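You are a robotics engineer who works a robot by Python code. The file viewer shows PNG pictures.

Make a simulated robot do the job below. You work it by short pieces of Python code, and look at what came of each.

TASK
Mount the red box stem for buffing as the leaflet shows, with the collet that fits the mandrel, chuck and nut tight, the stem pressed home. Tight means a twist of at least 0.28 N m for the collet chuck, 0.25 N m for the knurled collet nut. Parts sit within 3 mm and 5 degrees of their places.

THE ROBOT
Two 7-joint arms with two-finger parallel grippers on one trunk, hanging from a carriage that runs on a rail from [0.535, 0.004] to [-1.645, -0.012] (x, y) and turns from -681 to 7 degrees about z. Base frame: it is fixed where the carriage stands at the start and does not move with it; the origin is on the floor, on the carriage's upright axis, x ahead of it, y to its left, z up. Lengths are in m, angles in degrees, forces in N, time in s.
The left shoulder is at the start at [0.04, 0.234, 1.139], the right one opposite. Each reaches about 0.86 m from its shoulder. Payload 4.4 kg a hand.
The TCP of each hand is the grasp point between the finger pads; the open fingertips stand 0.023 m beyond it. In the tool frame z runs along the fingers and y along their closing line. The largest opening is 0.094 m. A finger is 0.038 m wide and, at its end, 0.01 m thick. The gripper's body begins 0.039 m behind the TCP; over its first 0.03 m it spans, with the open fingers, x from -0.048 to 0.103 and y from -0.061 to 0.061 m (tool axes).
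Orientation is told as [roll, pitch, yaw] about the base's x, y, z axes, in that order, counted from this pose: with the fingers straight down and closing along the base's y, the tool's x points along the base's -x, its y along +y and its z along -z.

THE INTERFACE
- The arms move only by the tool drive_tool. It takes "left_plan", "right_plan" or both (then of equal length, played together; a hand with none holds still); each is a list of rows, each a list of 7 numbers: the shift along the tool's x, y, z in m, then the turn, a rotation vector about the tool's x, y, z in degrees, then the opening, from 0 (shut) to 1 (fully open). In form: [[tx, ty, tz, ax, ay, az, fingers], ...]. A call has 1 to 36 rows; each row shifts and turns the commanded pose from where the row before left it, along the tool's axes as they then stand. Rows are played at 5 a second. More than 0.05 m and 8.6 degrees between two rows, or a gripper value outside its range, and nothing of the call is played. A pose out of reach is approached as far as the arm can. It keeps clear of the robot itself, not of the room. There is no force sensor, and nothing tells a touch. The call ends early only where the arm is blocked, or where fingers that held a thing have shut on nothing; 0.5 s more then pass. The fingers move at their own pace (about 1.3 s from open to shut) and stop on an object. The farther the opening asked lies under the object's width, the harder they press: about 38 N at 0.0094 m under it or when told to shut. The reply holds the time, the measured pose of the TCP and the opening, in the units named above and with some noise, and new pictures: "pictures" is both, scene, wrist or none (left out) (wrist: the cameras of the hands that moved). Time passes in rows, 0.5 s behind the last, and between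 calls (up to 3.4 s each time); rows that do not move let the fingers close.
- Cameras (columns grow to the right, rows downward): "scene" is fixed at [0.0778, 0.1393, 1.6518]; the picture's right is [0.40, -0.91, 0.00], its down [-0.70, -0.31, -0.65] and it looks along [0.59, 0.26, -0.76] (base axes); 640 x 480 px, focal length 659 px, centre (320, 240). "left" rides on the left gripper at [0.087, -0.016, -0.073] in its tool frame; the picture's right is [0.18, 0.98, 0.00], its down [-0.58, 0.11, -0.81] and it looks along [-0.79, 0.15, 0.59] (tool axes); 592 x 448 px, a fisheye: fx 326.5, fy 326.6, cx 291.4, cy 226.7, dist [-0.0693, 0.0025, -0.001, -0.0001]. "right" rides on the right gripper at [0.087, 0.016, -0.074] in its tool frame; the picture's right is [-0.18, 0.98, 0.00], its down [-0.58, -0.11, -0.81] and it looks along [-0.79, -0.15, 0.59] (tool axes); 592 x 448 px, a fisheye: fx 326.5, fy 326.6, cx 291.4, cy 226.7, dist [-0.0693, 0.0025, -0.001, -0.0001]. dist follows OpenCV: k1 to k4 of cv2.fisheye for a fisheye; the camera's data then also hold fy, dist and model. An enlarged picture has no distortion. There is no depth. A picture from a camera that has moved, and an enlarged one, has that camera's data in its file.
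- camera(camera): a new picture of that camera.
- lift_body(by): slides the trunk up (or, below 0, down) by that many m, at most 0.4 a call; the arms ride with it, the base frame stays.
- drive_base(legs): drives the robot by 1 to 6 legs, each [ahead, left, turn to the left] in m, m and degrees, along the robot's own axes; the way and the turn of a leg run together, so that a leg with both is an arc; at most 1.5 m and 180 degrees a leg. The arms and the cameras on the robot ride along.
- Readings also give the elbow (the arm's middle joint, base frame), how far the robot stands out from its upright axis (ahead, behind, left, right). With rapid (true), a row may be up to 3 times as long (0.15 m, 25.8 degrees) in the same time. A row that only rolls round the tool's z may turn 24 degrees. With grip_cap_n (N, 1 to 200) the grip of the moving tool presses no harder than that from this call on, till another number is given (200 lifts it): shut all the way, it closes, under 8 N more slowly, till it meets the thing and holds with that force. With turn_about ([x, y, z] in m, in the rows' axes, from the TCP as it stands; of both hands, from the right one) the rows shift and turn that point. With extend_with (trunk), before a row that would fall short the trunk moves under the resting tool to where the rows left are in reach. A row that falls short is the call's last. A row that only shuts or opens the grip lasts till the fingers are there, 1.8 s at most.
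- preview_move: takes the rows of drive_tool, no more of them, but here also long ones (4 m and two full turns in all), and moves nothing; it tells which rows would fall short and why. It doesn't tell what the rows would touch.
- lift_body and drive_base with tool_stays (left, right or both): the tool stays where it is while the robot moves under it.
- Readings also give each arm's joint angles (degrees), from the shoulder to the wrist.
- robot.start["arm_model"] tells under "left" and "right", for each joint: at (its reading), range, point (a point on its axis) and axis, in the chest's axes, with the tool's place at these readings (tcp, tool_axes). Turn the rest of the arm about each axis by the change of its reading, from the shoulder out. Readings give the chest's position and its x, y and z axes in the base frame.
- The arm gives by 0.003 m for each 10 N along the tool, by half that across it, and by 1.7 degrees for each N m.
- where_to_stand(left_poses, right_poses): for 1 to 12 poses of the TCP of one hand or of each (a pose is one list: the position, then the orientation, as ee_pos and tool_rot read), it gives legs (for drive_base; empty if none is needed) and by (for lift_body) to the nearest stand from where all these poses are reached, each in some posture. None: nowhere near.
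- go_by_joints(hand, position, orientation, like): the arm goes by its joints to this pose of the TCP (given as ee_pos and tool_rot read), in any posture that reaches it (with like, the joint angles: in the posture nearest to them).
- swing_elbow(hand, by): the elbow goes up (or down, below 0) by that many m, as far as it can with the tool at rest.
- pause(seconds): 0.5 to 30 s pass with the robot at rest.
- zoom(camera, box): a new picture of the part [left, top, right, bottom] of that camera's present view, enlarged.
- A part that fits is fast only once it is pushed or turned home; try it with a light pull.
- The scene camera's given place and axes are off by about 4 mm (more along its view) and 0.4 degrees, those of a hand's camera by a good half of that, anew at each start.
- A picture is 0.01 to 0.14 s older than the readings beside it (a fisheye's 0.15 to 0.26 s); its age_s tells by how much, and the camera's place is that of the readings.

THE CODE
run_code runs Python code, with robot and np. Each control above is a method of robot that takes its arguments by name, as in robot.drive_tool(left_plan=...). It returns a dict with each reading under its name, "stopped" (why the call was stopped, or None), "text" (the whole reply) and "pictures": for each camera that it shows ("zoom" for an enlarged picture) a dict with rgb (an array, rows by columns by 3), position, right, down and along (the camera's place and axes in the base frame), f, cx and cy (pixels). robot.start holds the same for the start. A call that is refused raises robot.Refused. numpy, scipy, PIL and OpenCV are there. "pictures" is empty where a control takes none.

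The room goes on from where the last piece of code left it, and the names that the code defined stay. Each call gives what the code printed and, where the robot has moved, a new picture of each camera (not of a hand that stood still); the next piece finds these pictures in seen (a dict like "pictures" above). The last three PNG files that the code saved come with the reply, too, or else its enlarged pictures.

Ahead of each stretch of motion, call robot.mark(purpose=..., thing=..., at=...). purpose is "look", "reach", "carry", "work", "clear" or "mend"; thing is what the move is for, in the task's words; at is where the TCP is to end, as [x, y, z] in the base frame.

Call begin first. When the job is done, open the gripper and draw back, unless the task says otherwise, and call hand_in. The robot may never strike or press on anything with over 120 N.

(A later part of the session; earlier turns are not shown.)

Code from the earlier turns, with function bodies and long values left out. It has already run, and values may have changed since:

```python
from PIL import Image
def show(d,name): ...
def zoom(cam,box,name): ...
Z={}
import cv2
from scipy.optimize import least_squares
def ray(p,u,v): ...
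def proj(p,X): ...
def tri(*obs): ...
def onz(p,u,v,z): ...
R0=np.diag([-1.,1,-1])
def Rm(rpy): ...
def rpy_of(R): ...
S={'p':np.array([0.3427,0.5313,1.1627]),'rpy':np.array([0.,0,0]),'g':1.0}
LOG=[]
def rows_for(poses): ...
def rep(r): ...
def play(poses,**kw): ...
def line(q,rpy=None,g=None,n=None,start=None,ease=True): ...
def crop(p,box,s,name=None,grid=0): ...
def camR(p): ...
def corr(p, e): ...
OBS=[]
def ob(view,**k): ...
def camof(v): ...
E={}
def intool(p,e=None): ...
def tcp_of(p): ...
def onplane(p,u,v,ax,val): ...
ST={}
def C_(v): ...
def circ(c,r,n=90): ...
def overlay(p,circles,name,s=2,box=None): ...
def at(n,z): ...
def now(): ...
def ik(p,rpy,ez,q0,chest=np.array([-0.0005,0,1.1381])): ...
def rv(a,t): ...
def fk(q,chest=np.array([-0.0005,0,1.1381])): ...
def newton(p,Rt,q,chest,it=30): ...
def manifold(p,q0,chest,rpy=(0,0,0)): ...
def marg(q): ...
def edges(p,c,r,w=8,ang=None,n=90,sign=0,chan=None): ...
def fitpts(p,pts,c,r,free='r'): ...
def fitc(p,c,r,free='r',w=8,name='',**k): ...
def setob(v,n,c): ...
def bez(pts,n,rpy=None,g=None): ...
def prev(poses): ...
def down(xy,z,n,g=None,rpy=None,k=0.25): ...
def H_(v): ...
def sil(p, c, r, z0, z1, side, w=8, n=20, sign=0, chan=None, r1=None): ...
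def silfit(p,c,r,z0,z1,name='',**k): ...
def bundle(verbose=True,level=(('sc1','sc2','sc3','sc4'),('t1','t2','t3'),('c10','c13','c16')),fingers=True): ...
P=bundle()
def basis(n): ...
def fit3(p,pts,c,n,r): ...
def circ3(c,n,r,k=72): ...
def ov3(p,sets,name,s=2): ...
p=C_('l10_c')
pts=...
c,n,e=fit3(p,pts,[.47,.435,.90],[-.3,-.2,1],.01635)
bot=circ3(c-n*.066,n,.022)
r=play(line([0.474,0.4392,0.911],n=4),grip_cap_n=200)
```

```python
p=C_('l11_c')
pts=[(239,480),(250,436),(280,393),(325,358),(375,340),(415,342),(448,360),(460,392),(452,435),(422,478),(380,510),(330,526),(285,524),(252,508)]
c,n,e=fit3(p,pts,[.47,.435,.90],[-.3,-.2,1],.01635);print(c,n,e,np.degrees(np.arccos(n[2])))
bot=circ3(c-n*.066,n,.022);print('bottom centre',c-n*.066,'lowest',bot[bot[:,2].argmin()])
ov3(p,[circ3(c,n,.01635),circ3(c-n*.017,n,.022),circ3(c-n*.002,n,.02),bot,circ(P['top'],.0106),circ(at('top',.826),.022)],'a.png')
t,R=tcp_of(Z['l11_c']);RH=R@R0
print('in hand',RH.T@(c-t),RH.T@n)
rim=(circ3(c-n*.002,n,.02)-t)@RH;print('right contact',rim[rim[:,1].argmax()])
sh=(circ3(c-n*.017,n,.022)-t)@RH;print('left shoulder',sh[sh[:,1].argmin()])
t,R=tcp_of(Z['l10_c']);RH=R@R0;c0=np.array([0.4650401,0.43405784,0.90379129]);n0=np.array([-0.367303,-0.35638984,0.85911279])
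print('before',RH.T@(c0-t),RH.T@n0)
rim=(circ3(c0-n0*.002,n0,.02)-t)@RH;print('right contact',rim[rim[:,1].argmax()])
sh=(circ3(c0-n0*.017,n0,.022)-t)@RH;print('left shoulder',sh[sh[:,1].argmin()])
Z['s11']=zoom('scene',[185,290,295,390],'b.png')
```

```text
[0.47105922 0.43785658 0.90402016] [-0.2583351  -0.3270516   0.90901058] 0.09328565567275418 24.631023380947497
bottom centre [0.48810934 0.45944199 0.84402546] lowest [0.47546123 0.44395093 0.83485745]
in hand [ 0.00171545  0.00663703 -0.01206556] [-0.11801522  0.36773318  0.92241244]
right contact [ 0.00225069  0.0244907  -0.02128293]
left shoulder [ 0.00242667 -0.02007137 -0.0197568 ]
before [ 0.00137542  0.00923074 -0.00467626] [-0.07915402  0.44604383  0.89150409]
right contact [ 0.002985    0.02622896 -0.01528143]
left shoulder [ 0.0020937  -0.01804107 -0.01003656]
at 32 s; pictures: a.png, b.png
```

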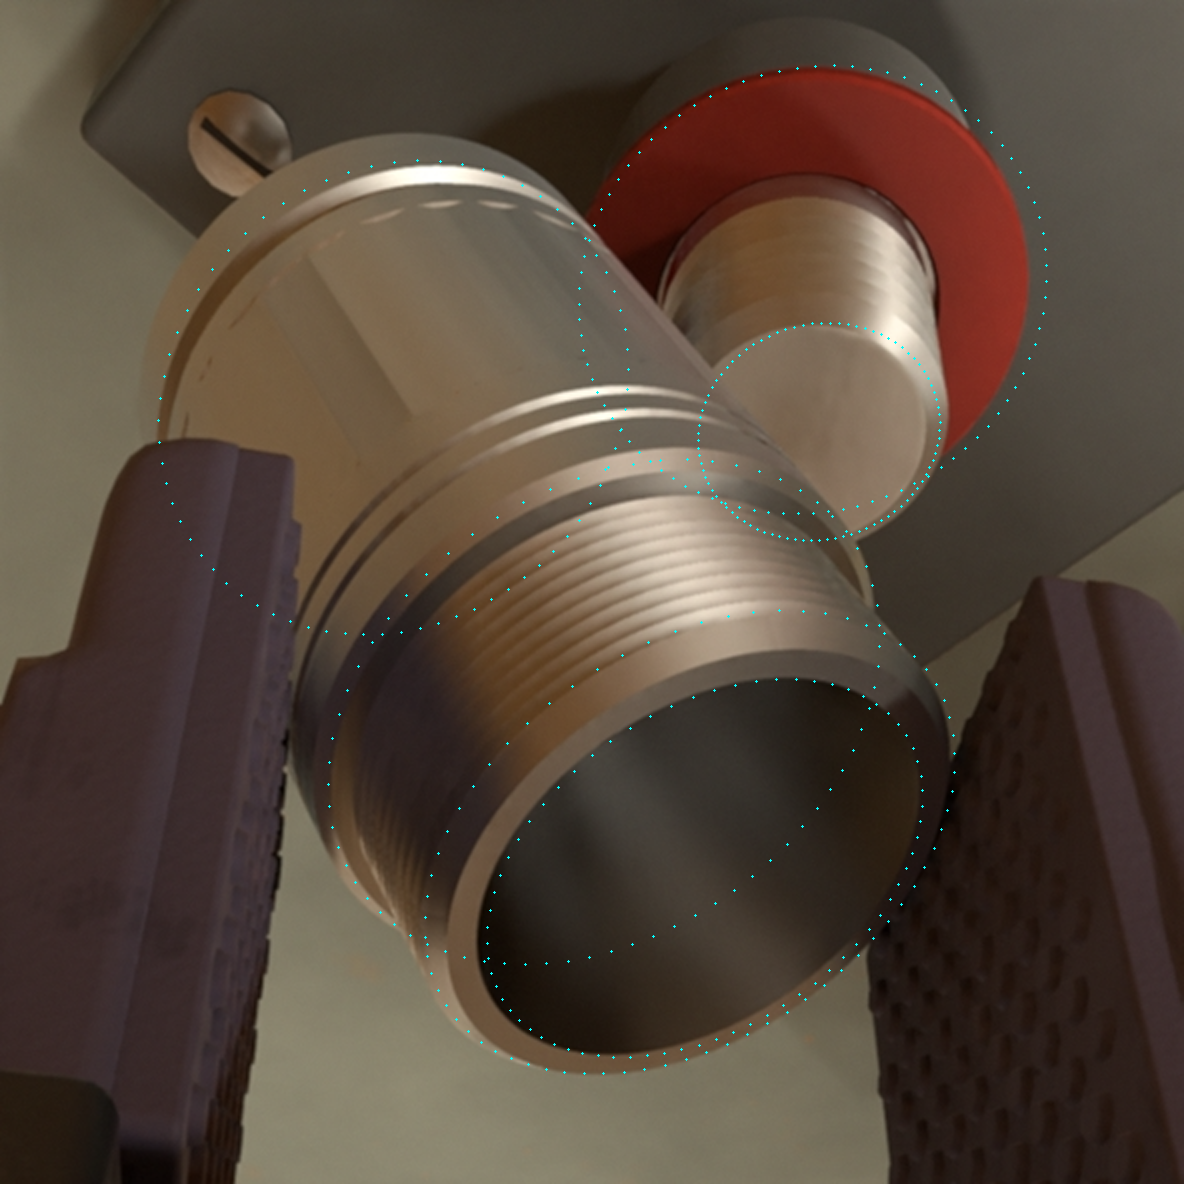

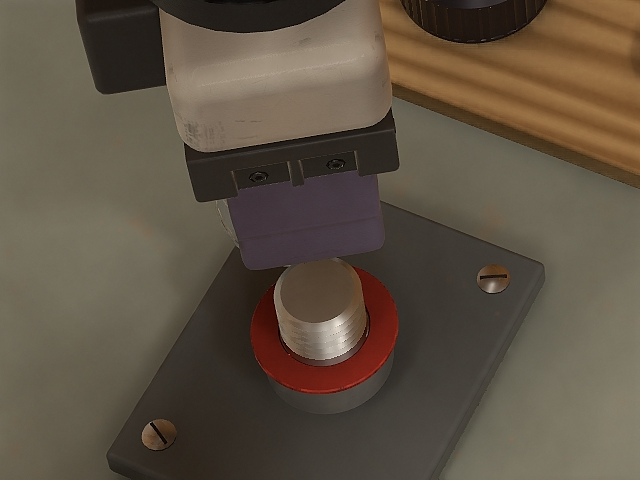

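```python
robot.mark(purpose='mend',thing='collet chuck',at=[0.488,0.456,0.895])
p0=S['p'].copy()
ps=[(p0+np.array(d)/1000,S['rpy'],0.0) for d in [(0.3,0.4,-2),(1.5,2,-4.5),(3.2,4.2,-6.8),(4.5,5.8,-8.3),(5,6.5,-9)]]
r=play(ps);now()
Z['l12_c']=zoom('left',[200,55,380,235],'a.png')
```

```text
t 33.6 pos [0.48, 0.4449, 0.909] rot [-1.2, 0.1, 125.5] w 0.0444 | d mm [ 1.  -0.8  7. ] cmd rpy [  0.   0. 125.] J [-4.7, 133.9, -10.4, 121.4, 123.7, -56.6, 144.5] stop None
tcp from cam [0.4806 0.4449 0.9094] [-1.1600e+00  1.0000e-02  1.2532e+02] d mm [ 1.6 -0.8  7.4]
at 34 s; pictures: scene, left, a.png
```

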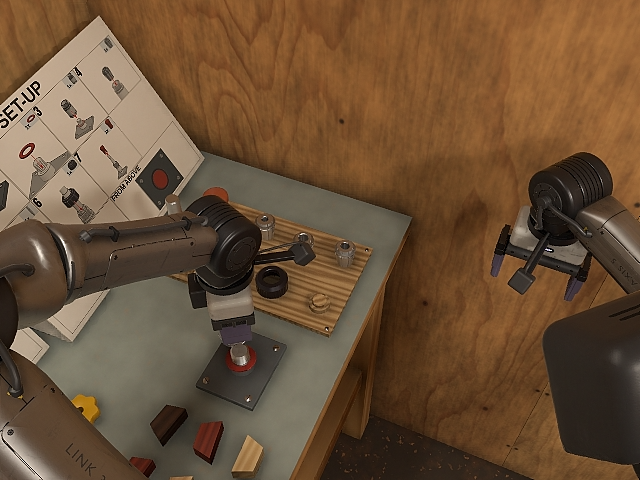

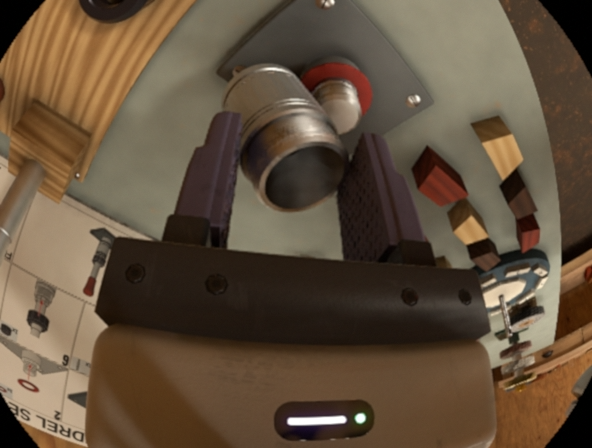

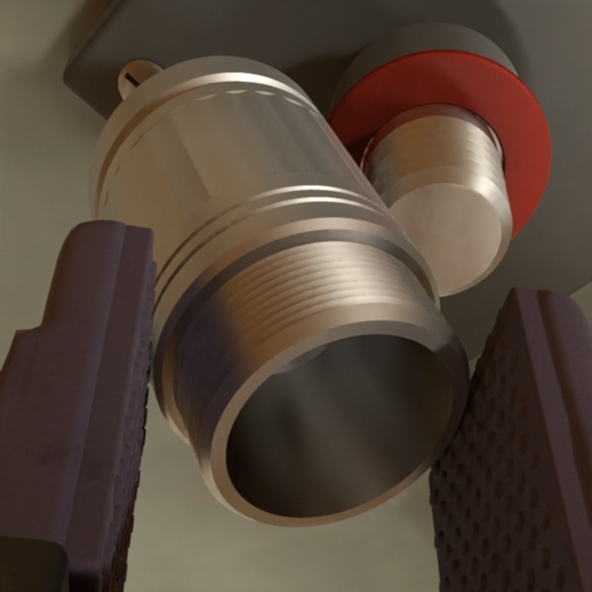

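```python
def edges3(p,c,n,r,w,ang,k=60,sign=0,chan=None):
    # ang measured from the direction toward the camera
    n=n/np.linalg.norm(n);a=p['position']-c;a-=n*(a@n);a/=np.linalg.norm(a);b=np.cross(n,a)
    M=np.stack([a,b,n],1);q=dict(p);q['position']=M.T@(p['position']-c)
    for kk in ('right','down','along'):q[kk]=M.T@p[kk]
    return edges(q,np.zeros(3),r,w,ang,n=k*2,sign=sign,chan=chan)
def fitbody(p,sets,c,n):
    o=np.array(p['position']);Ds=[(np.array([ray(p,*u)[1] for u in pts]),h,r) for pts,h,r in sets if len(pts)]
    def f(x):
        nn=np.r_[x[3:5],1];nn=nn/np.linalg.norm(nn);out=[]
        for D,h,r in Ds:
            cc=x[:3]-nn*h;X=o+D*(((cc-o)@nn)/(D@nn))[:,None];out.append((np.linalg.norm(X-cc,axis=1)-r)*1000)
        return np.concatenate(out)
    s=least_squares(f,np.r_[c,np.array(n[:2])/n[2]],x_scale=[.001]*3+[.05]*2)
    s=least_squares(f,s.x,loss='cauchy',f_scale=.2,x_scale=[.001]*3+[.05]*2);nn=np.r_[s.x[3:],1]
    return s.x[:3],nn/np.linalg.norm(nn),np.median(np.abs(s.fun))
p=H_('l8');cb,_=fitc(p,[-.0012,.0015,-.038],.022,free='z',w=8,ang=[(120,260)],name='bottom edge upright')
def chuckfit(v,bore,botp,name='a.png'):
    p=C_(v);c,n,e=fitbody(p,[(bore,0,.01635),(botp,.065,.022)],[.48,.445,.90],[-.2,-.2,1])
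    for w in (5,3):
        c,n,e=fitbody(p,[(edges3(p,c,n,.01635,w,[(-180,180)],sign=1,chan=[1,1,1]),0,.01635),(edges3(p,c-.065*n,n,.022,w,[(-65,65)]),.065,.022)],c,n)
    print('top',c.round(4),'axis',n.round(3),'tilt',np.degrees(np.arccos(n[2])).round(1),'err',round(e,3))
    bot=circ3(c-n*.0655,n,.0217);lo=bot[bot[:,2].argmin()];print('bottom centre',(c-n*.066).round(4),'lowest',lo.round(4),'from axis',np.linalg.norm(lo[:2]-P['top'][:2]).round(4))
    t,R=tcp_of(Z[v]);RH=R@R0
    print('in hand',(RH.T@(c-t)).round(4),(RH.T@n).round(3))
    rim=(circ3(c-n*.002,n,.02)-t)@RH;sh=(circ3(c-n*.018,n,.022)-t)@RH;print('right contact',rim[rim[:,1].argmax()].round(4),'left shoulder',sh[sh[:,1].argmin()].round(4))
    cs,_=fitc(p,P['top'],.01059,w=10,free='',name='spindle top')
    ov3(p,[circ3(c,n,.01635),circ3(c-n*.018,n,.022),circ3(c-n*.002,n,.02),circ3(c-n*.065,n,.022),circ(cs,.0106)],name)
    return c,n
chuckfit('l11_c',pts,[(78,160),(100,120),(150,82),(205,67),(260,82),(292,108)],'b.png')
c,n=chuckfit('l12_c',[(226,460),(238,415),(270,378),(320,347),(370,334),(415,340),(446,362),(456,395),(446,437),(415,477),(370,506),(320,517),(270,511),(238,490)],[(92,160),(110,115),(160,72),(220,56),(275,70),(315,105)])
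```

```text
bottom edge upright c [-0.0014  0.0014 -0.0378] r mm 22.0 med 0.001 n 35
top [0.4726 0.4371 0.9055] axis [-0.284 -0.312  0.907] tilt 25.0 err 0.009
bottom centre [0.4914 0.4577 0.8456] lowest [0.4775 0.4435 0.8369] from axis 0.0184
in hand [ 0.0002  0.0058 -0.0107] [-0.091  0.38   0.92 ]
right contact [ 0.0006  0.0235 -0.0201] left shoulder [ 0.0007 -0.0214 -0.0189]
spindle top c [0.4625 0.4317 0.8467] r mm 10.59 med 0.191 n 90
top [0.4769 0.4429 0.8973] axis [-0.231 -0.251  0.94 ] tilt 19.9 err 0.018
bottom centre [0.4921 0.4594 0.8353] lowest [0.4775 0.4449 0.8284] from axis 0.0194
in hand [ 0.0005  0.0044 -0.012 ] [-0.071  0.314  0.947]
right contact [ 0.0011  0.0228 -0.0201] left shoulder [ 0.0003 -0.0221 -0.0222]
spindle top c [0.4623 0.4332 0.8467] r mm 10.59 med 0.127 n 90
at 34 s; pictures: b.png, a.png
```

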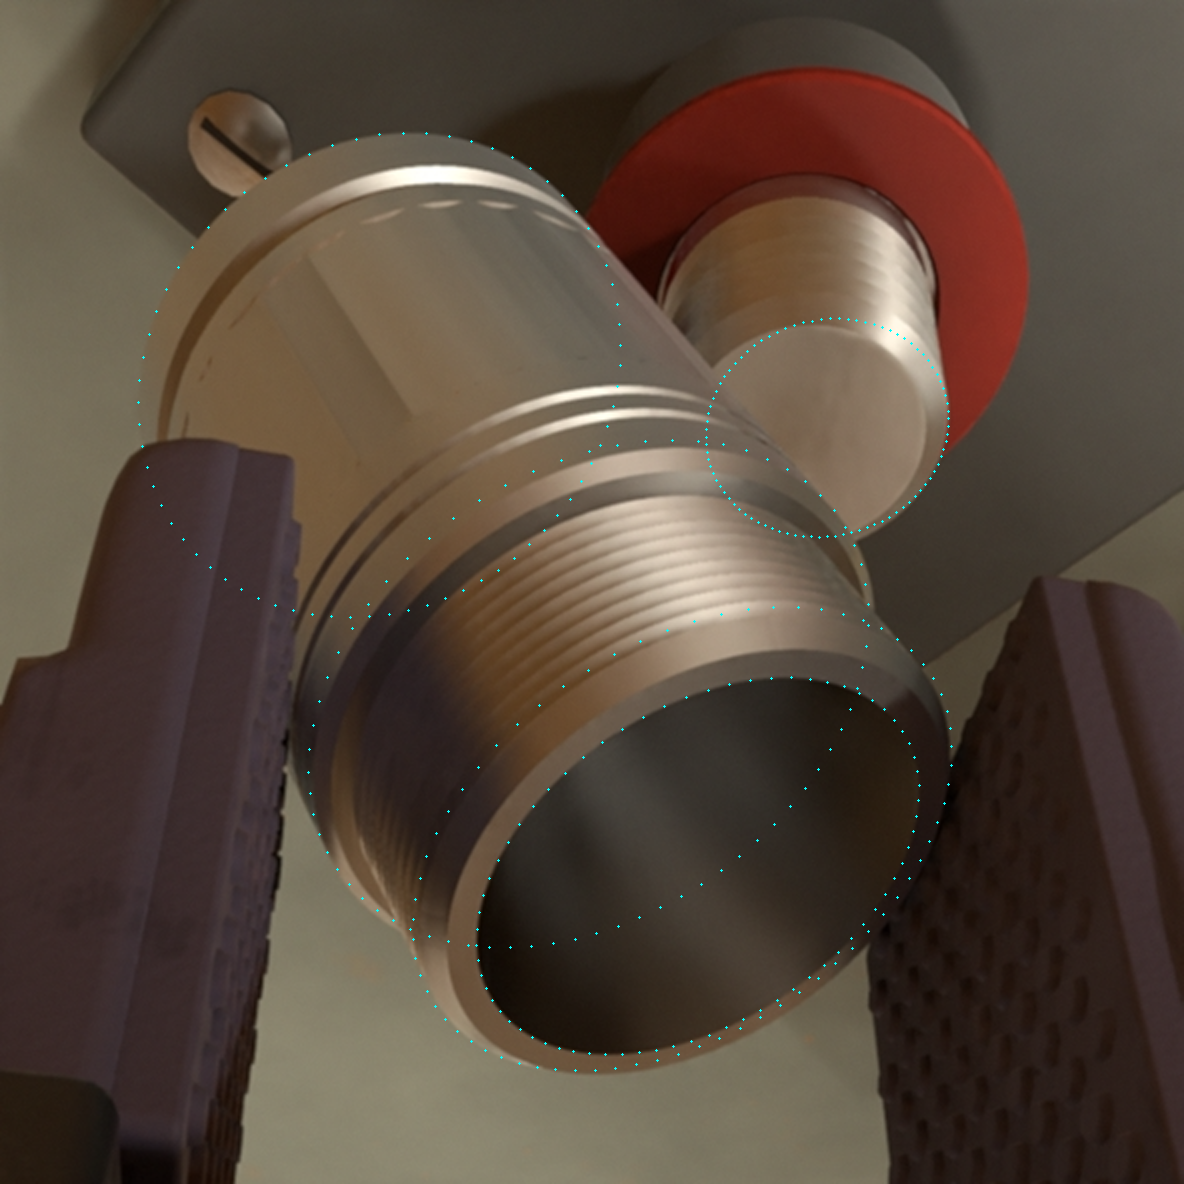

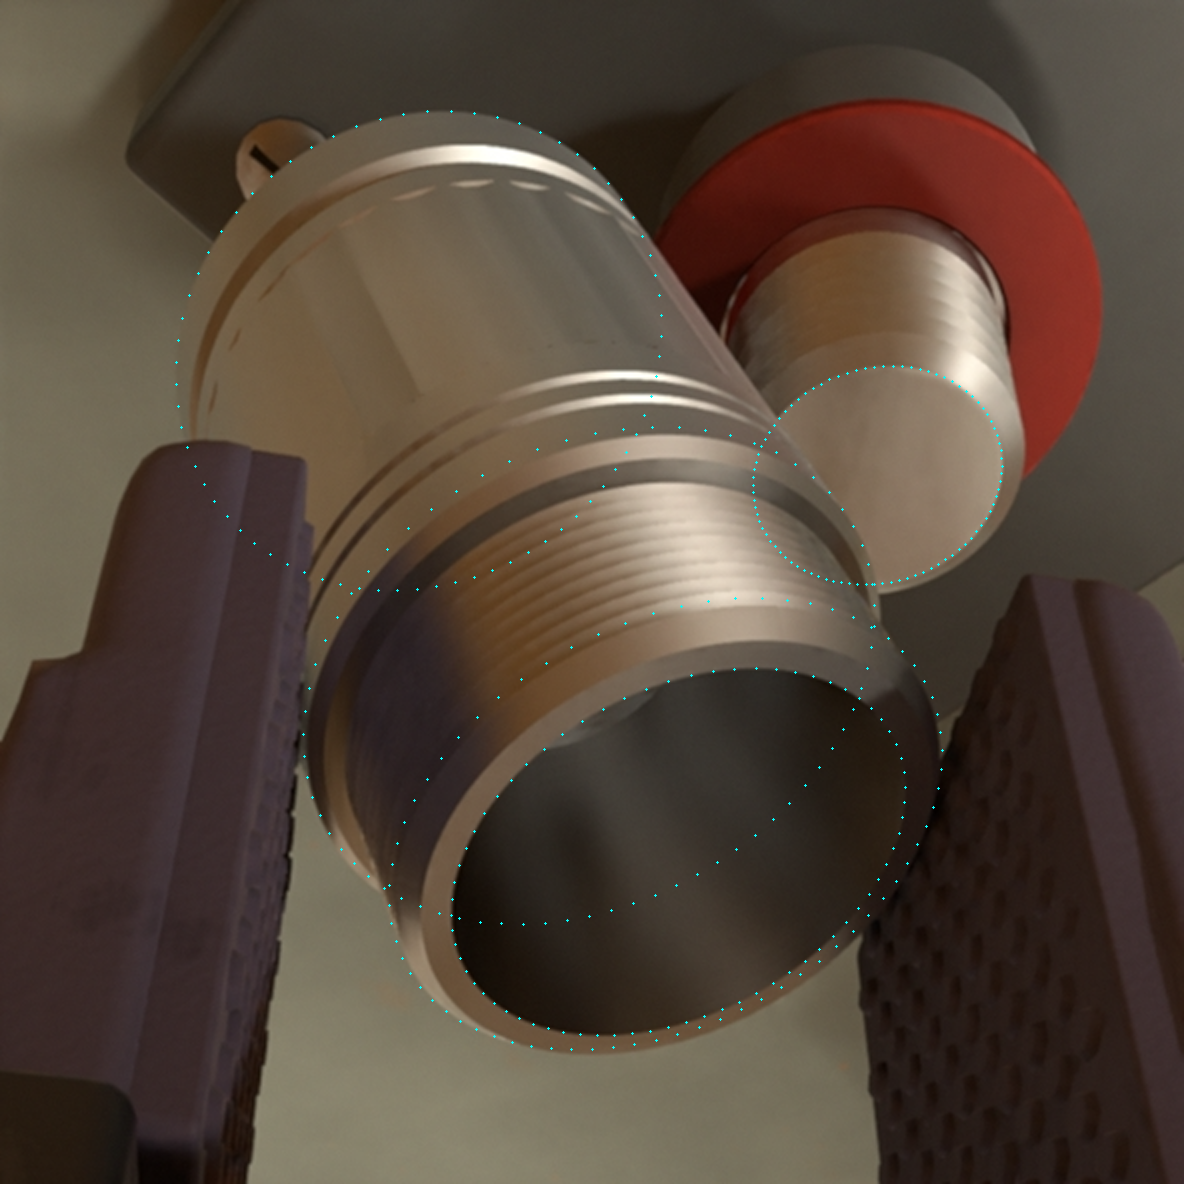

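```python
p0=S['p'].copy()
ps=[(p0+np.array(d)/1000,S['rpy'],0.0) for d in [(0.3,0.2,0),(0.7,0.5,0),(1.1,0.8,-0.3),(1.5,1.1,-0.7),(2,1.4,-1)]]
r=play(ps,grip_cap_n=9);now()
Z['l13_c']=zoom('left',[200,55,380,235],'a.png')
```

```text
t 34.8 pos [0.4809, 0.4474, 0.9065] rot [-1.0, 0.0, 125.0] w 0.0451 | d mm [-0.1  0.3  5.5] cmd rpy [  0.   0. 125.] J [-5.2, 133.6, -10.2, 121.0, 123.6, -56.7, 144.0] stop None
tcp from cam [0.4815 0.4471 0.9068] [-1.0100e+00 -2.0000e-02  1.2496e+02] d mm [ 0.5 -0.   5.8]
at 35 s; pictures: scene, a.png
```

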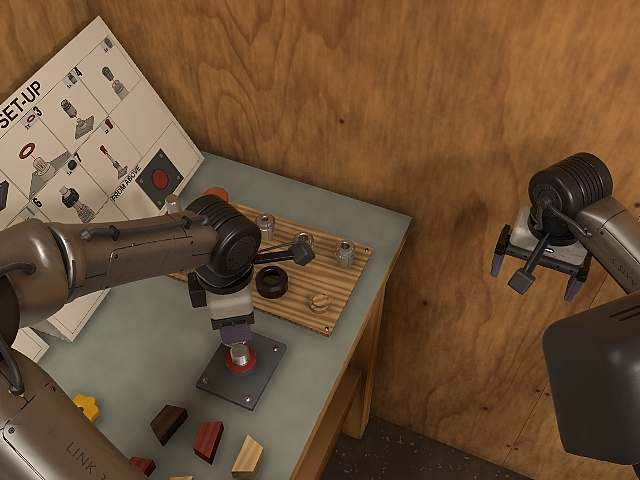

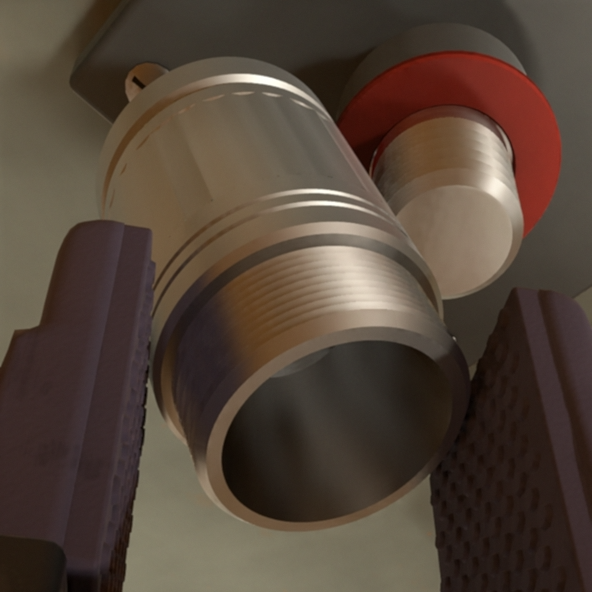

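```python
def chucktrack(v,c,n,name='a.png',ws=(14,8,5,3)):
    p=C_(v)
    for w in ws:
        b=edges3(p,c,n,.01635,w,[(-180,180)],sign=1,chan=[1,1,1]);e_=edges3(p,c-.065*n,n,.022,min(w,8),[(-65,65)])
        c,n,e=fitbody(p,[(b,0,.01635),(e_,.065,.022)],c,n)
    return chuckfit(v,b,e_,name)
c,n=chuckfit('l13_c',[(222,463),(234,419),(267,383),(318,353),(368,341),(412,346),(443,368),(452,400),(442,442),(411,482),(367,511),(317,522),(267,515),(234,494)],[(98,165),(116,118),(166,72),(225,57),(280,72),(322,108)])
Z['l13_w']=zoom('left',[295,50,385,140],'b.png')
```

```text
top [0.478  0.4453 0.8958] axis [-0.211 -0.227  0.951] tilt 18.1 err 0.008
bottom centre [0.492  0.4603 0.8331] lowest [0.4771 0.4457 0.8268] from axis 0.0196
in hand [ 0.0005  0.0041 -0.0109] [-0.065  0.287  0.956]
right contact [ 0.0011  0.0227 -0.0185] left shoulder [ 0.0022 -0.0221 -0.0217]
spindle top c [0.4628 0.4336 0.8467] r mm 10.59 med 0.042 n 90
at 35 s; pictures: a.png, b.png
```

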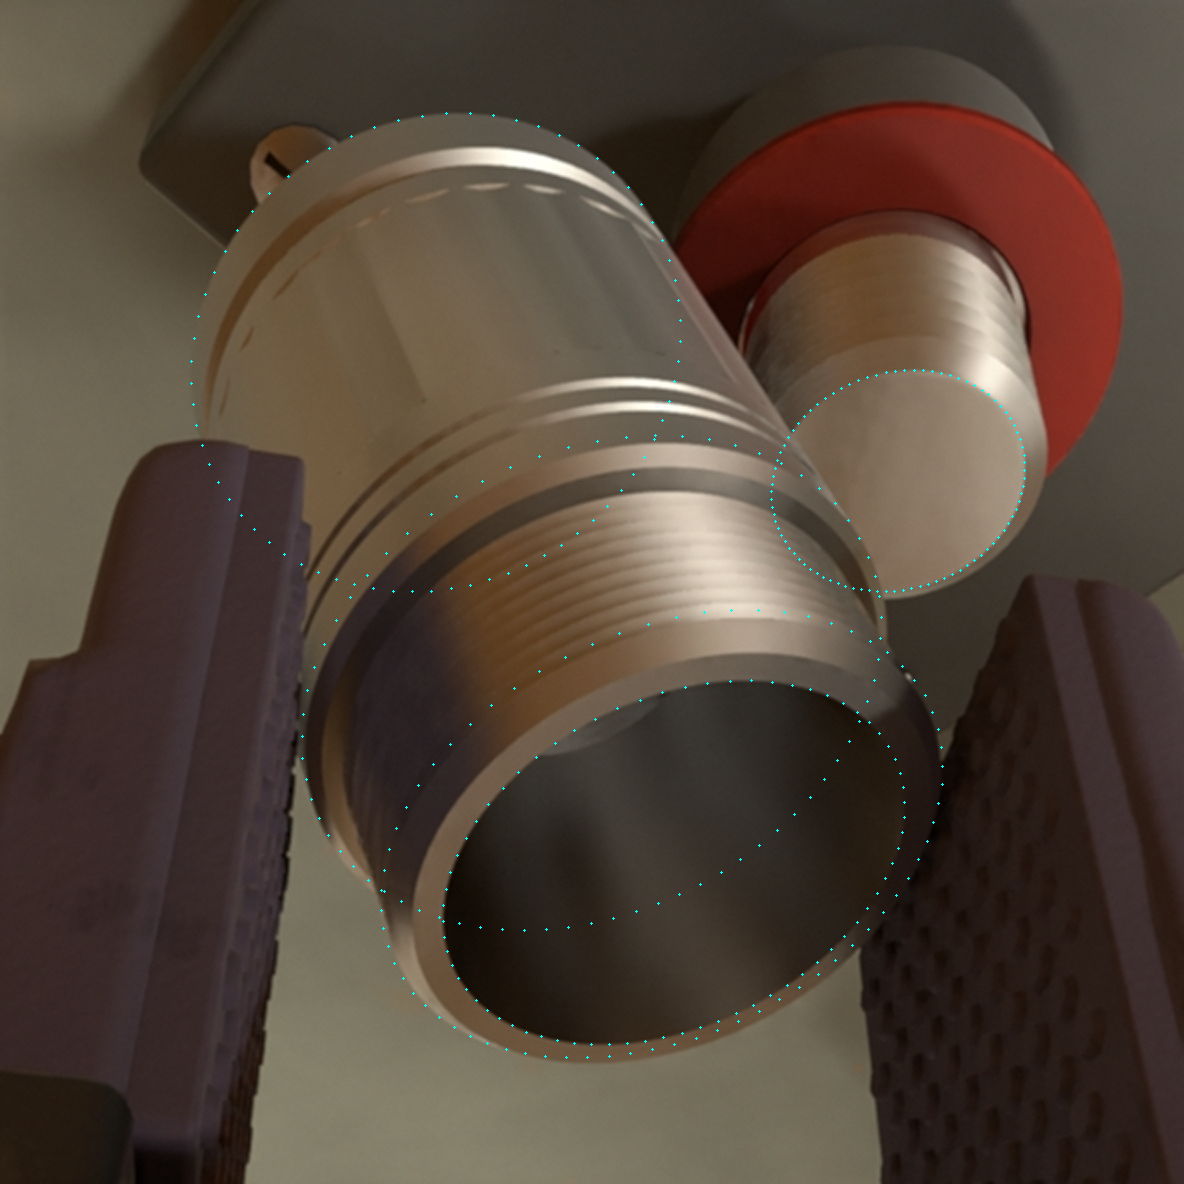

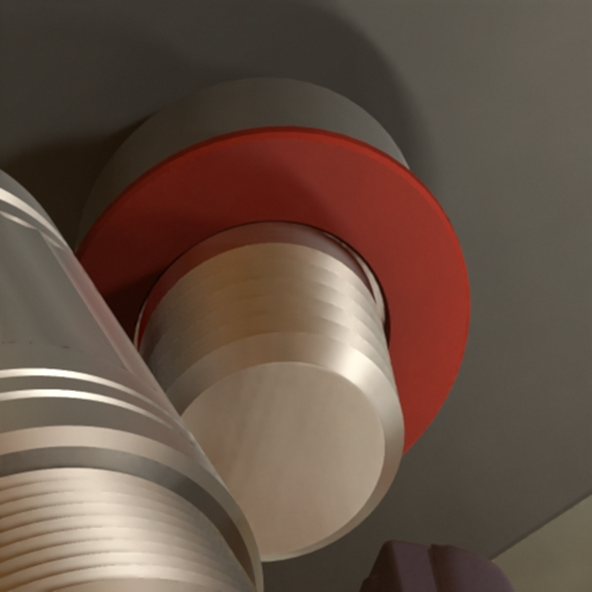

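```python
print([ (l[1]['time_s'],l[1]['chest axes'][2],l[1]['left_grip_width']) for l in LOG])
r=play(line([0.4885,0.4565,0.8985],n=7));now();print(r['chest axes'][2])
Z['l14_c']=zoom('left',[200,55,380,235],'a.png')
```

```text
[(2.2, [0.0, 0.0, 1.0], 0.094), (4.9, [-0.0001, 0.0001, 1.0], 0.0601), (12.3, [0.0, 0.0, 1.0], 0.0601), (14.4, [0.0, 0.0, 1.0], 0.0425), (17.1, [0.0, 0.0, 1.0], 0.0425), (19.3, [0.0, 0.0, 1.0], 0.0425), (21.5, [0.0, 0.0, 1.0], 0.064), (25.9, [0.0, 0.0, 1.0], 0.064), (27.6, [-0.0001, 0.0, 1.0], 0.044), (31.0, [-0.0031, -0.0028, 1.0], 0.0513), (32.4, [-0.0012, -0.0009, 1.0], 0.0457), (33.6, [-0.0009, -0.0008, 1.0], 0.0444), (34.8, [-0.0009, -0.0008, 1.0], 0.0451)]
t 36.7 pos [0.4892, 0.4575, 0.9008] rot [-0.1, -0.1, 125.5] w 0.0415 | d mm [0.7 1.  2.3] cmd rpy [  0.   0. 125.] J [-6.9, 132.6, -10.0, 118.5, 123.8, -57.5, 142.7] stop None
tcp from cam [0.4903 0.4556 0.9023] [-2.4000e-01  1.0000e-02  1.2546e+02] d mm [ 1.8 -0.9  3.8]
[-0.0005, -0.0003, 1.0]
at 37 s; pictures: scene, left, a.png
```

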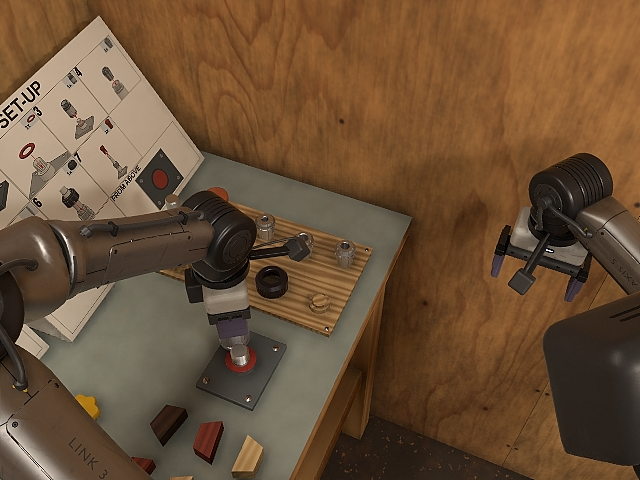

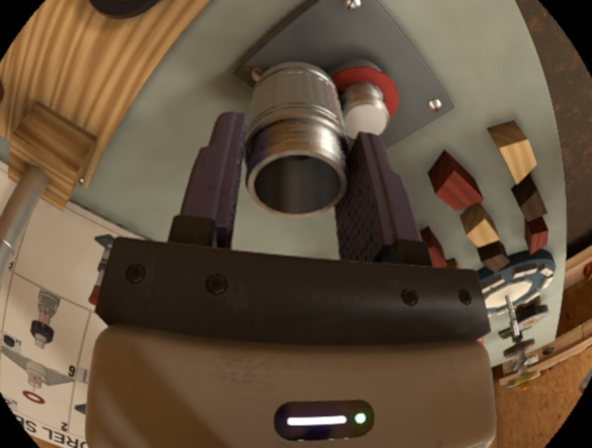

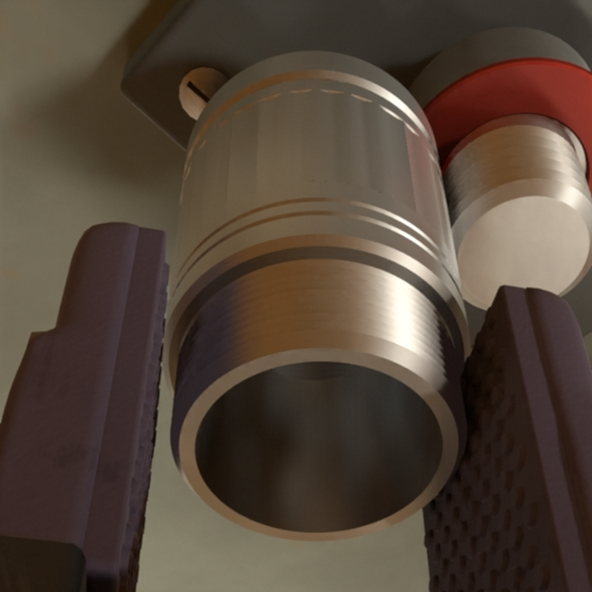

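```python
c,n=chuckfit('l14_c',[(196,452),(210,410),(250,376),(320,361),(385,372),(428,405),(443,445),(428,488),(385,520),(320,532),(255,523),(212,492)],[(195,130),(225,82),(270,57),(315,51),(375,65),(425,115)])
Z['s14']=zoom('scene',[185,290,295,390],'b.png')
```

```text
top [0.4889 0.4555 0.8947] axis [-0.013 -0.003  1.   ] tilt 0.7 err 0.003
bottom centre [0.4897 0.4557 0.8287] lowest [0.4685 0.451  0.829 ] from axis 0.0194
in hand [ 0.0007  0.0012 -0.0076] [0.005 0.008 1.   ]
right contact [ 0.0016  0.0212 -0.0097] left shoulder [ 0.0007 -0.0209 -0.0254]
spindle top c [0.4633 0.4325 0.8467] r mm 10.59 med 0.146 n 90
at 37 s; pictures: a.png, b.png
```

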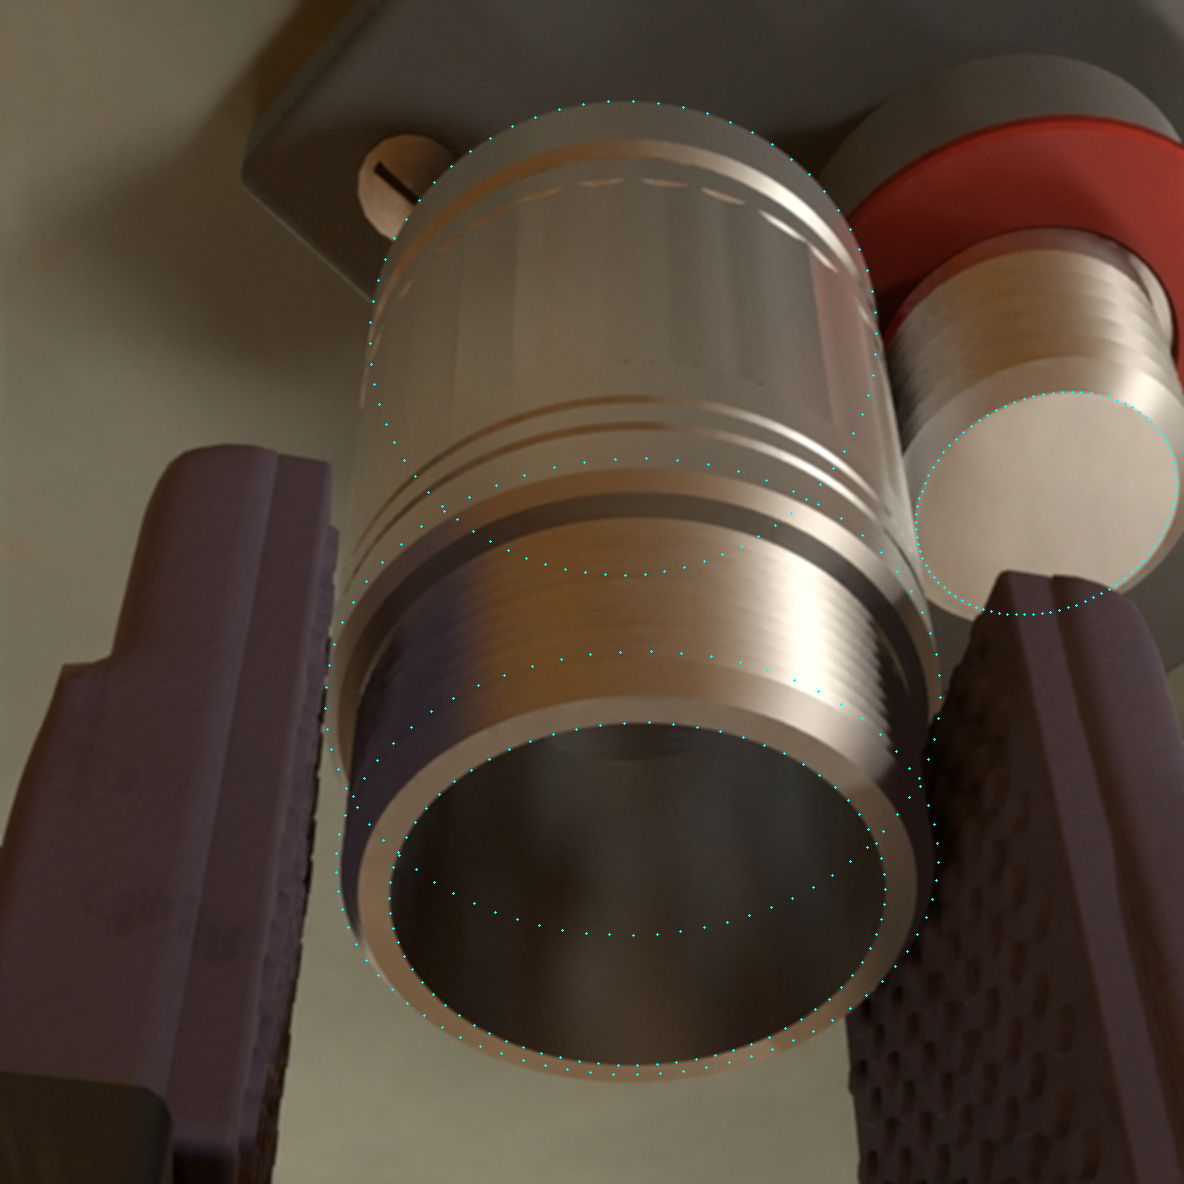

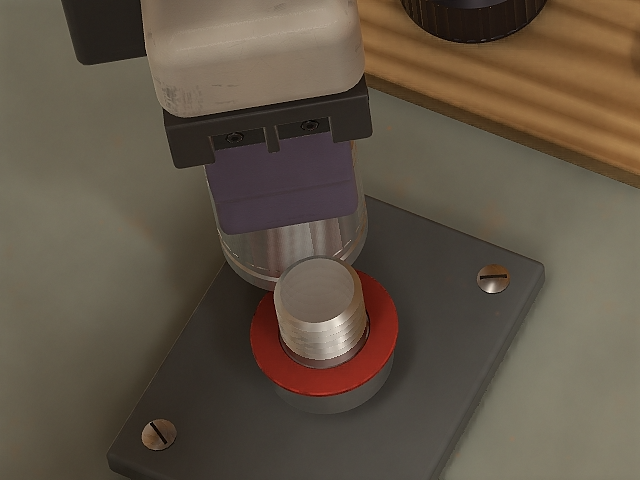

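```python
p0=S['p'].copy()
ps=[(p0+np.array(d)/1000,S['rpy'],0.0) for d in [(0,0,1),(0,0,2),(0.3,0.2,2.5),(0.6,0.5,3),(1,0.8,4),(1.3,1,6),(1.5,1.2,7.5),(1.5,1.2,8)]]
r=play(ps,grip_cap_n=200);now();print(r['chest axes'][2])
Z['l15_c']=zoom('left',[200,55,380,235],'a.png')
for v in ('l14_c','l15_c'): fitc(H_(v),[.0007,.0006,-.008],.01635,free='z',w=14,sign=1,chan=[1,1,1],name=v)
```

```text
t 38.7 pos [0.4899, 0.4565, 0.9059] rot [0.2, -0.1, 125.3] w 0.0387 | d mm [-0.1 -1.2 -0.6] cmd rpy [  0.   0. 125.] J [-6.6, 132.6, -9.5, 117.9, 124.7, -58.7, 141.9] stop None
tcp from cam [0.4895 0.4565 0.9067] [  0.17  -0.21 125.24] d mm [-0.5 -1.2  0.2]
[0.0002, 0.0003, 1.0]
l14_c c [ 0.001   0.0013 -0.0079] r mm 16.35 med 0.056 n 90
l15_c c [ 0.0008  0.0001 -0.0086] r mm 16.35 med 0.003 n 90
at 39 s; pictures: scene, left, a.png
```

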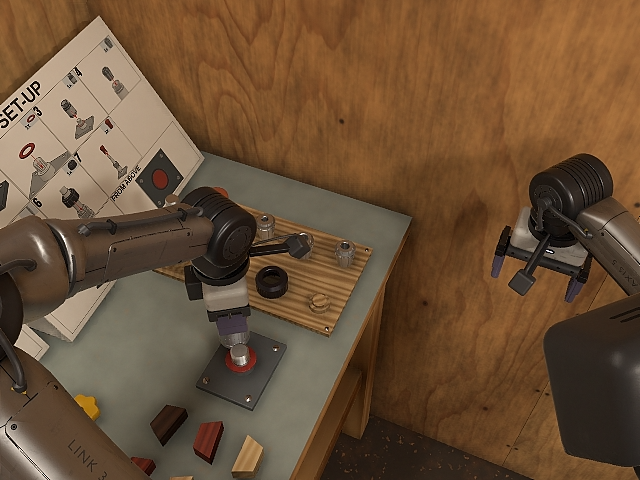

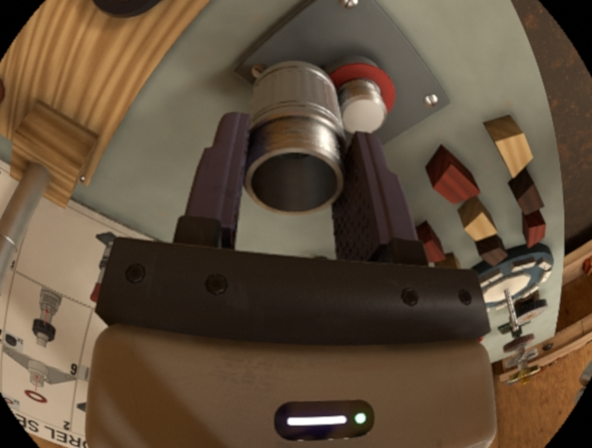

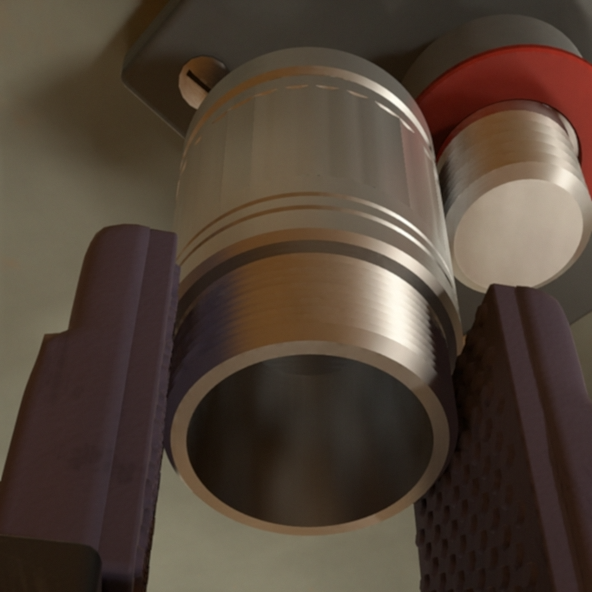

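```python
Z['l15_d']=robot.zoom(camera='left',box=[200,55,380,235])['pictures']['zoom']
ch,_=fitc(H_('l15_d'),[.0007,.0001,-.0086],.01635,free='z',w=14,sign=1,chan=[1,1,1],name='again')
fitc(H_('l15_d'),ch-[0,0,.065],.022,free='z',w=8,ang=[(125,255)],name='bottom')
if ch[2]>-0.0092:
    robot.mark(purpose='carry',thing='collet chuck',at=[0.463,0.432,0.912])
    ps=bez([[0.490,0.4578,0.935],[0.488,0.456,0.938],[0.4632,0.4319,0.94],[0.4632,0.4319,0.928]],9);prev(ps)
    r=play(ps);now()
    Z['l16_c']=zoom('left',[200,40,380,220],'a.png')
    Z['s16']=zoom('scene',[185,290,295,390],'b.png')
    Z['l16_p']=zoom('left',[170,0,420,160],'c.png')
    ch,_=fitc(H_('l16_c'),ch,.01635,free='z',w=14,sign=1,chan=[1,1,1],name='top')
    fitc(H_('l16_c'),ch-[0,0,.065],.022,free='z',w=8,ang=[(125,255)],name='bottom')
```

```text
again c [ 0.0008  0.0001 -0.0086] r mm 16.35 med 0.003 n 90
bottom c [ 0.0002  0.0001 -0.0728] r mm 22.0 med 0.003 n 32
t 40.8 pos [0.4628, 0.4309, 0.927] rot [0.2, -0.1, 125.3] w 0.0387 | d mm [-0.4 -1.  -1. ] cmd rpy [  0.   0. 125.] J [0.0, 132.1, -9.0, 123.8, 124.0, -62.1, 146.8] stop None
tcp from cam [0.4628 0.4315 0.9265] [ 9.0000e-02 -1.8000e-01  1.2516e+02] d mm [-0.4 -0.4 -1.5]
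top c [ 0.0008  0.0001 -0.0086] r mm 16.35 med 0.006 n 90
bottom c [ 0.0002 -0.     -0.0729] r mm 22.0 med 0.01 n 32
at 41 s; pictures: scene, left, a.png, b.png, c.png
```

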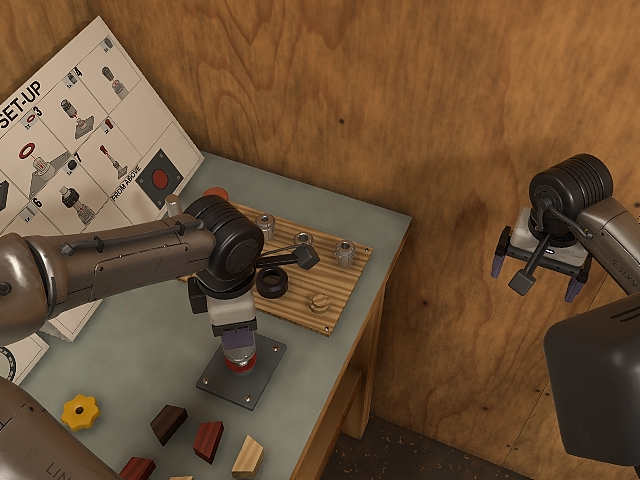

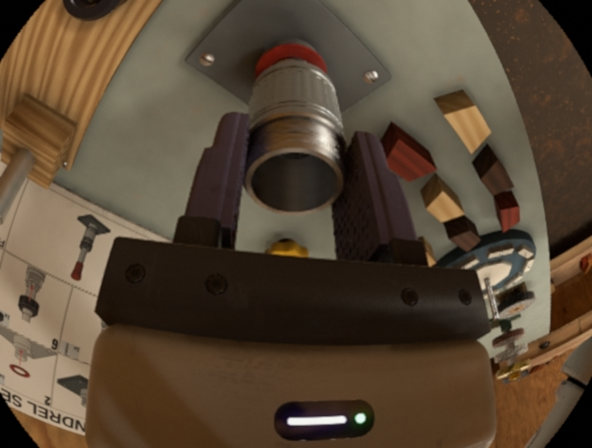

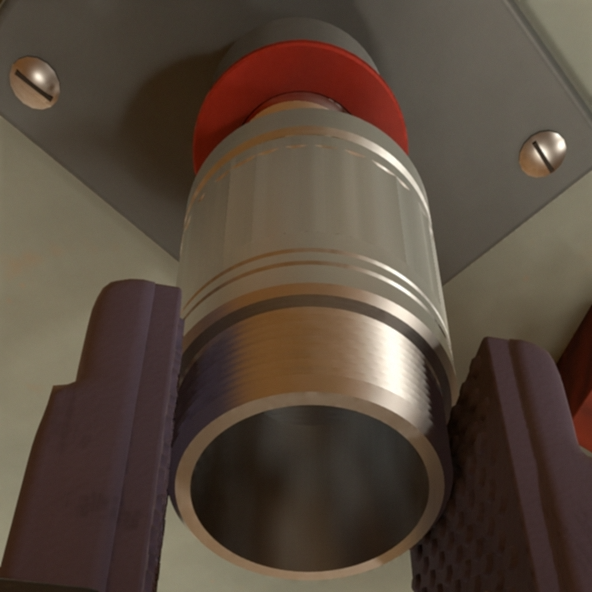

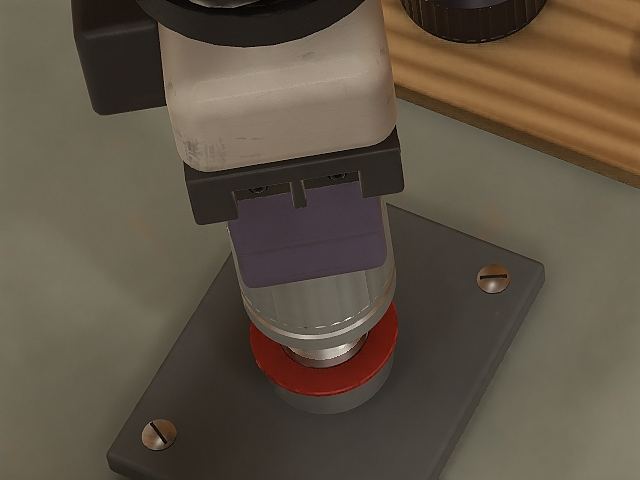

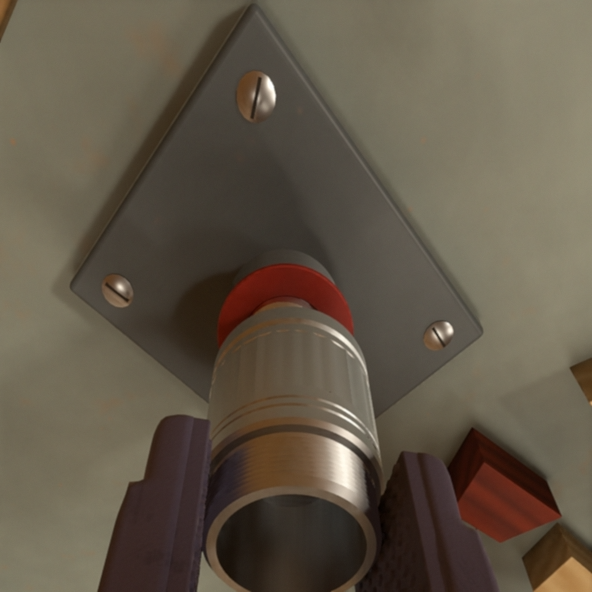

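```python
def locate(obs,sig_rot=0.06):
    # obs: list of (view,name,uv) from one station -> station correction
    key=tuple(Z[obs[0][0]]['position'])
    def f(x):
        return np.concatenate([proj(corr(Z[v],E['left']+x),P[n])[0]-uv for v,n,uv in obs]+[x[:3]/.002,x[3:]/np.radians(sig_rot)])
    s=least_squares(f,np.zeros(6),x_scale=.001);ST[key]=s.x
    t,R=true_tcp(obs[0][0]);print('located tcp',t.round(4),rpy_of(R).round(2),'res',s.fun[:-6].round(1),'d cmd',((t-S['p'])*1000).round(1));return t,R
def true_tcp(v):
    p=C_(v);q=intool(Z[v]);R=camR(p)@camR(q).T;return p['position']-R@q['position'],R
o=[('l16_c','sc1',(34.5,86.5)),('l16_c','sc3',(543,157.5)),('l16_p','sc2',(256.5,98))]
t,R=locate(o);OBS+= [(v,n,np.array(u)) for v,n,u in o]
cbot=t+R@R0@np.array([0.0002,0,-0.0738]);print('chuck bottom',cbot.round(4),'spindle',P['top'].round(4))
fitc(C_('l16_c'),at('top',.8083),.019,free='',w=6,ang=[(265,365)],name='base')
fitc(C_('s16'),cbot+[0,0,.001],.022,free='',w=4,ang=[(150,290)],name='scene chuck bottom')
fitc(C_('s14'),P['top'],.01059,free='',w=3,name='scene spindle')
```

```text
located tcp [0.4624 0.43   0.9274] [ 9.0000e-02 -1.8000e-01  1.2519e+02] res [ 0.2  0.2  0.8 -0.4 -1.   0.3] d cmd [-0.8 -1.9 -0.6]
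chuck bottom [0.4621 0.4303 0.8536] spindle [0.4627 0.4324 0.8467]
base c [0.4628 0.4323 0.8083] r mm 19.0 med 0.008 n 25
scene chuck bottom c [0.4616 0.4306 0.8546] r mm 22.0 med 0.055 n 35
scene spindle c [0.4628 0.4326 0.8467] r mm 10.59 med 0.069 n 90
at 41 s; pictures: none, as the robot has not moved
```

```python
def rep(r):
    dy=(r['left_tool_rot'][2]-S['rpy'][2]+180)%360-180
    print('t',r['time_s'],'pos',r['left_ee_pos'],'rot',r['left_tool_rot'],'w',r['left_grip_width'],'| d mm',((np.array(r['left_ee_pos'])-S['p'])*1000).round(1),'dyaw',round(dy,2),'chest',r['chest axes'][2][:2],r['chest axes'][0][1],'J',r['left_joint angles'],'stop',r['stopped'])
    for l in r['text'].split('\n'):
        if ('reach' in l or 'block' in l or 'short' in l): print('  !!',l)
r=play(down([0.4640,0.4339],0.915,8,k=0.25));now()
Z['l17_c']=zoom('left',[200,40,380,220],'a.png')
Z['s17']=zoom('scene',[185,290,295,390],'b.png')
ch,_=fitc(H_('l17_c'),ch,.01635,free='z',w=14,sign=1,chan=[1,1,1],name='top')
```

```text
t 42.6 pos [0.4632, 0.434, 0.9149] rot [0.1, 0.0, 125.3] w 0.0387 | d mm [-0.8  0.1 -0.1] dyaw 0.3 chest [0.0001, 0.0001] 0.0011 J [-1.1, 131.5, -9.7, 124.3, 122.4, -60.4, 147.5] stop None
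tcp from cam [0.4637 0.4325 0.9162] [ 1.0000e-01 -1.4000e-01  1.2524e+02] d mm [-0.3 -1.4  1.2]
top c [ 0.0005  0.0001 -0.0089] r mm 16.35 med 0.003 n 90
at 43 s; pictures: scene, left, a.png, b.png
```

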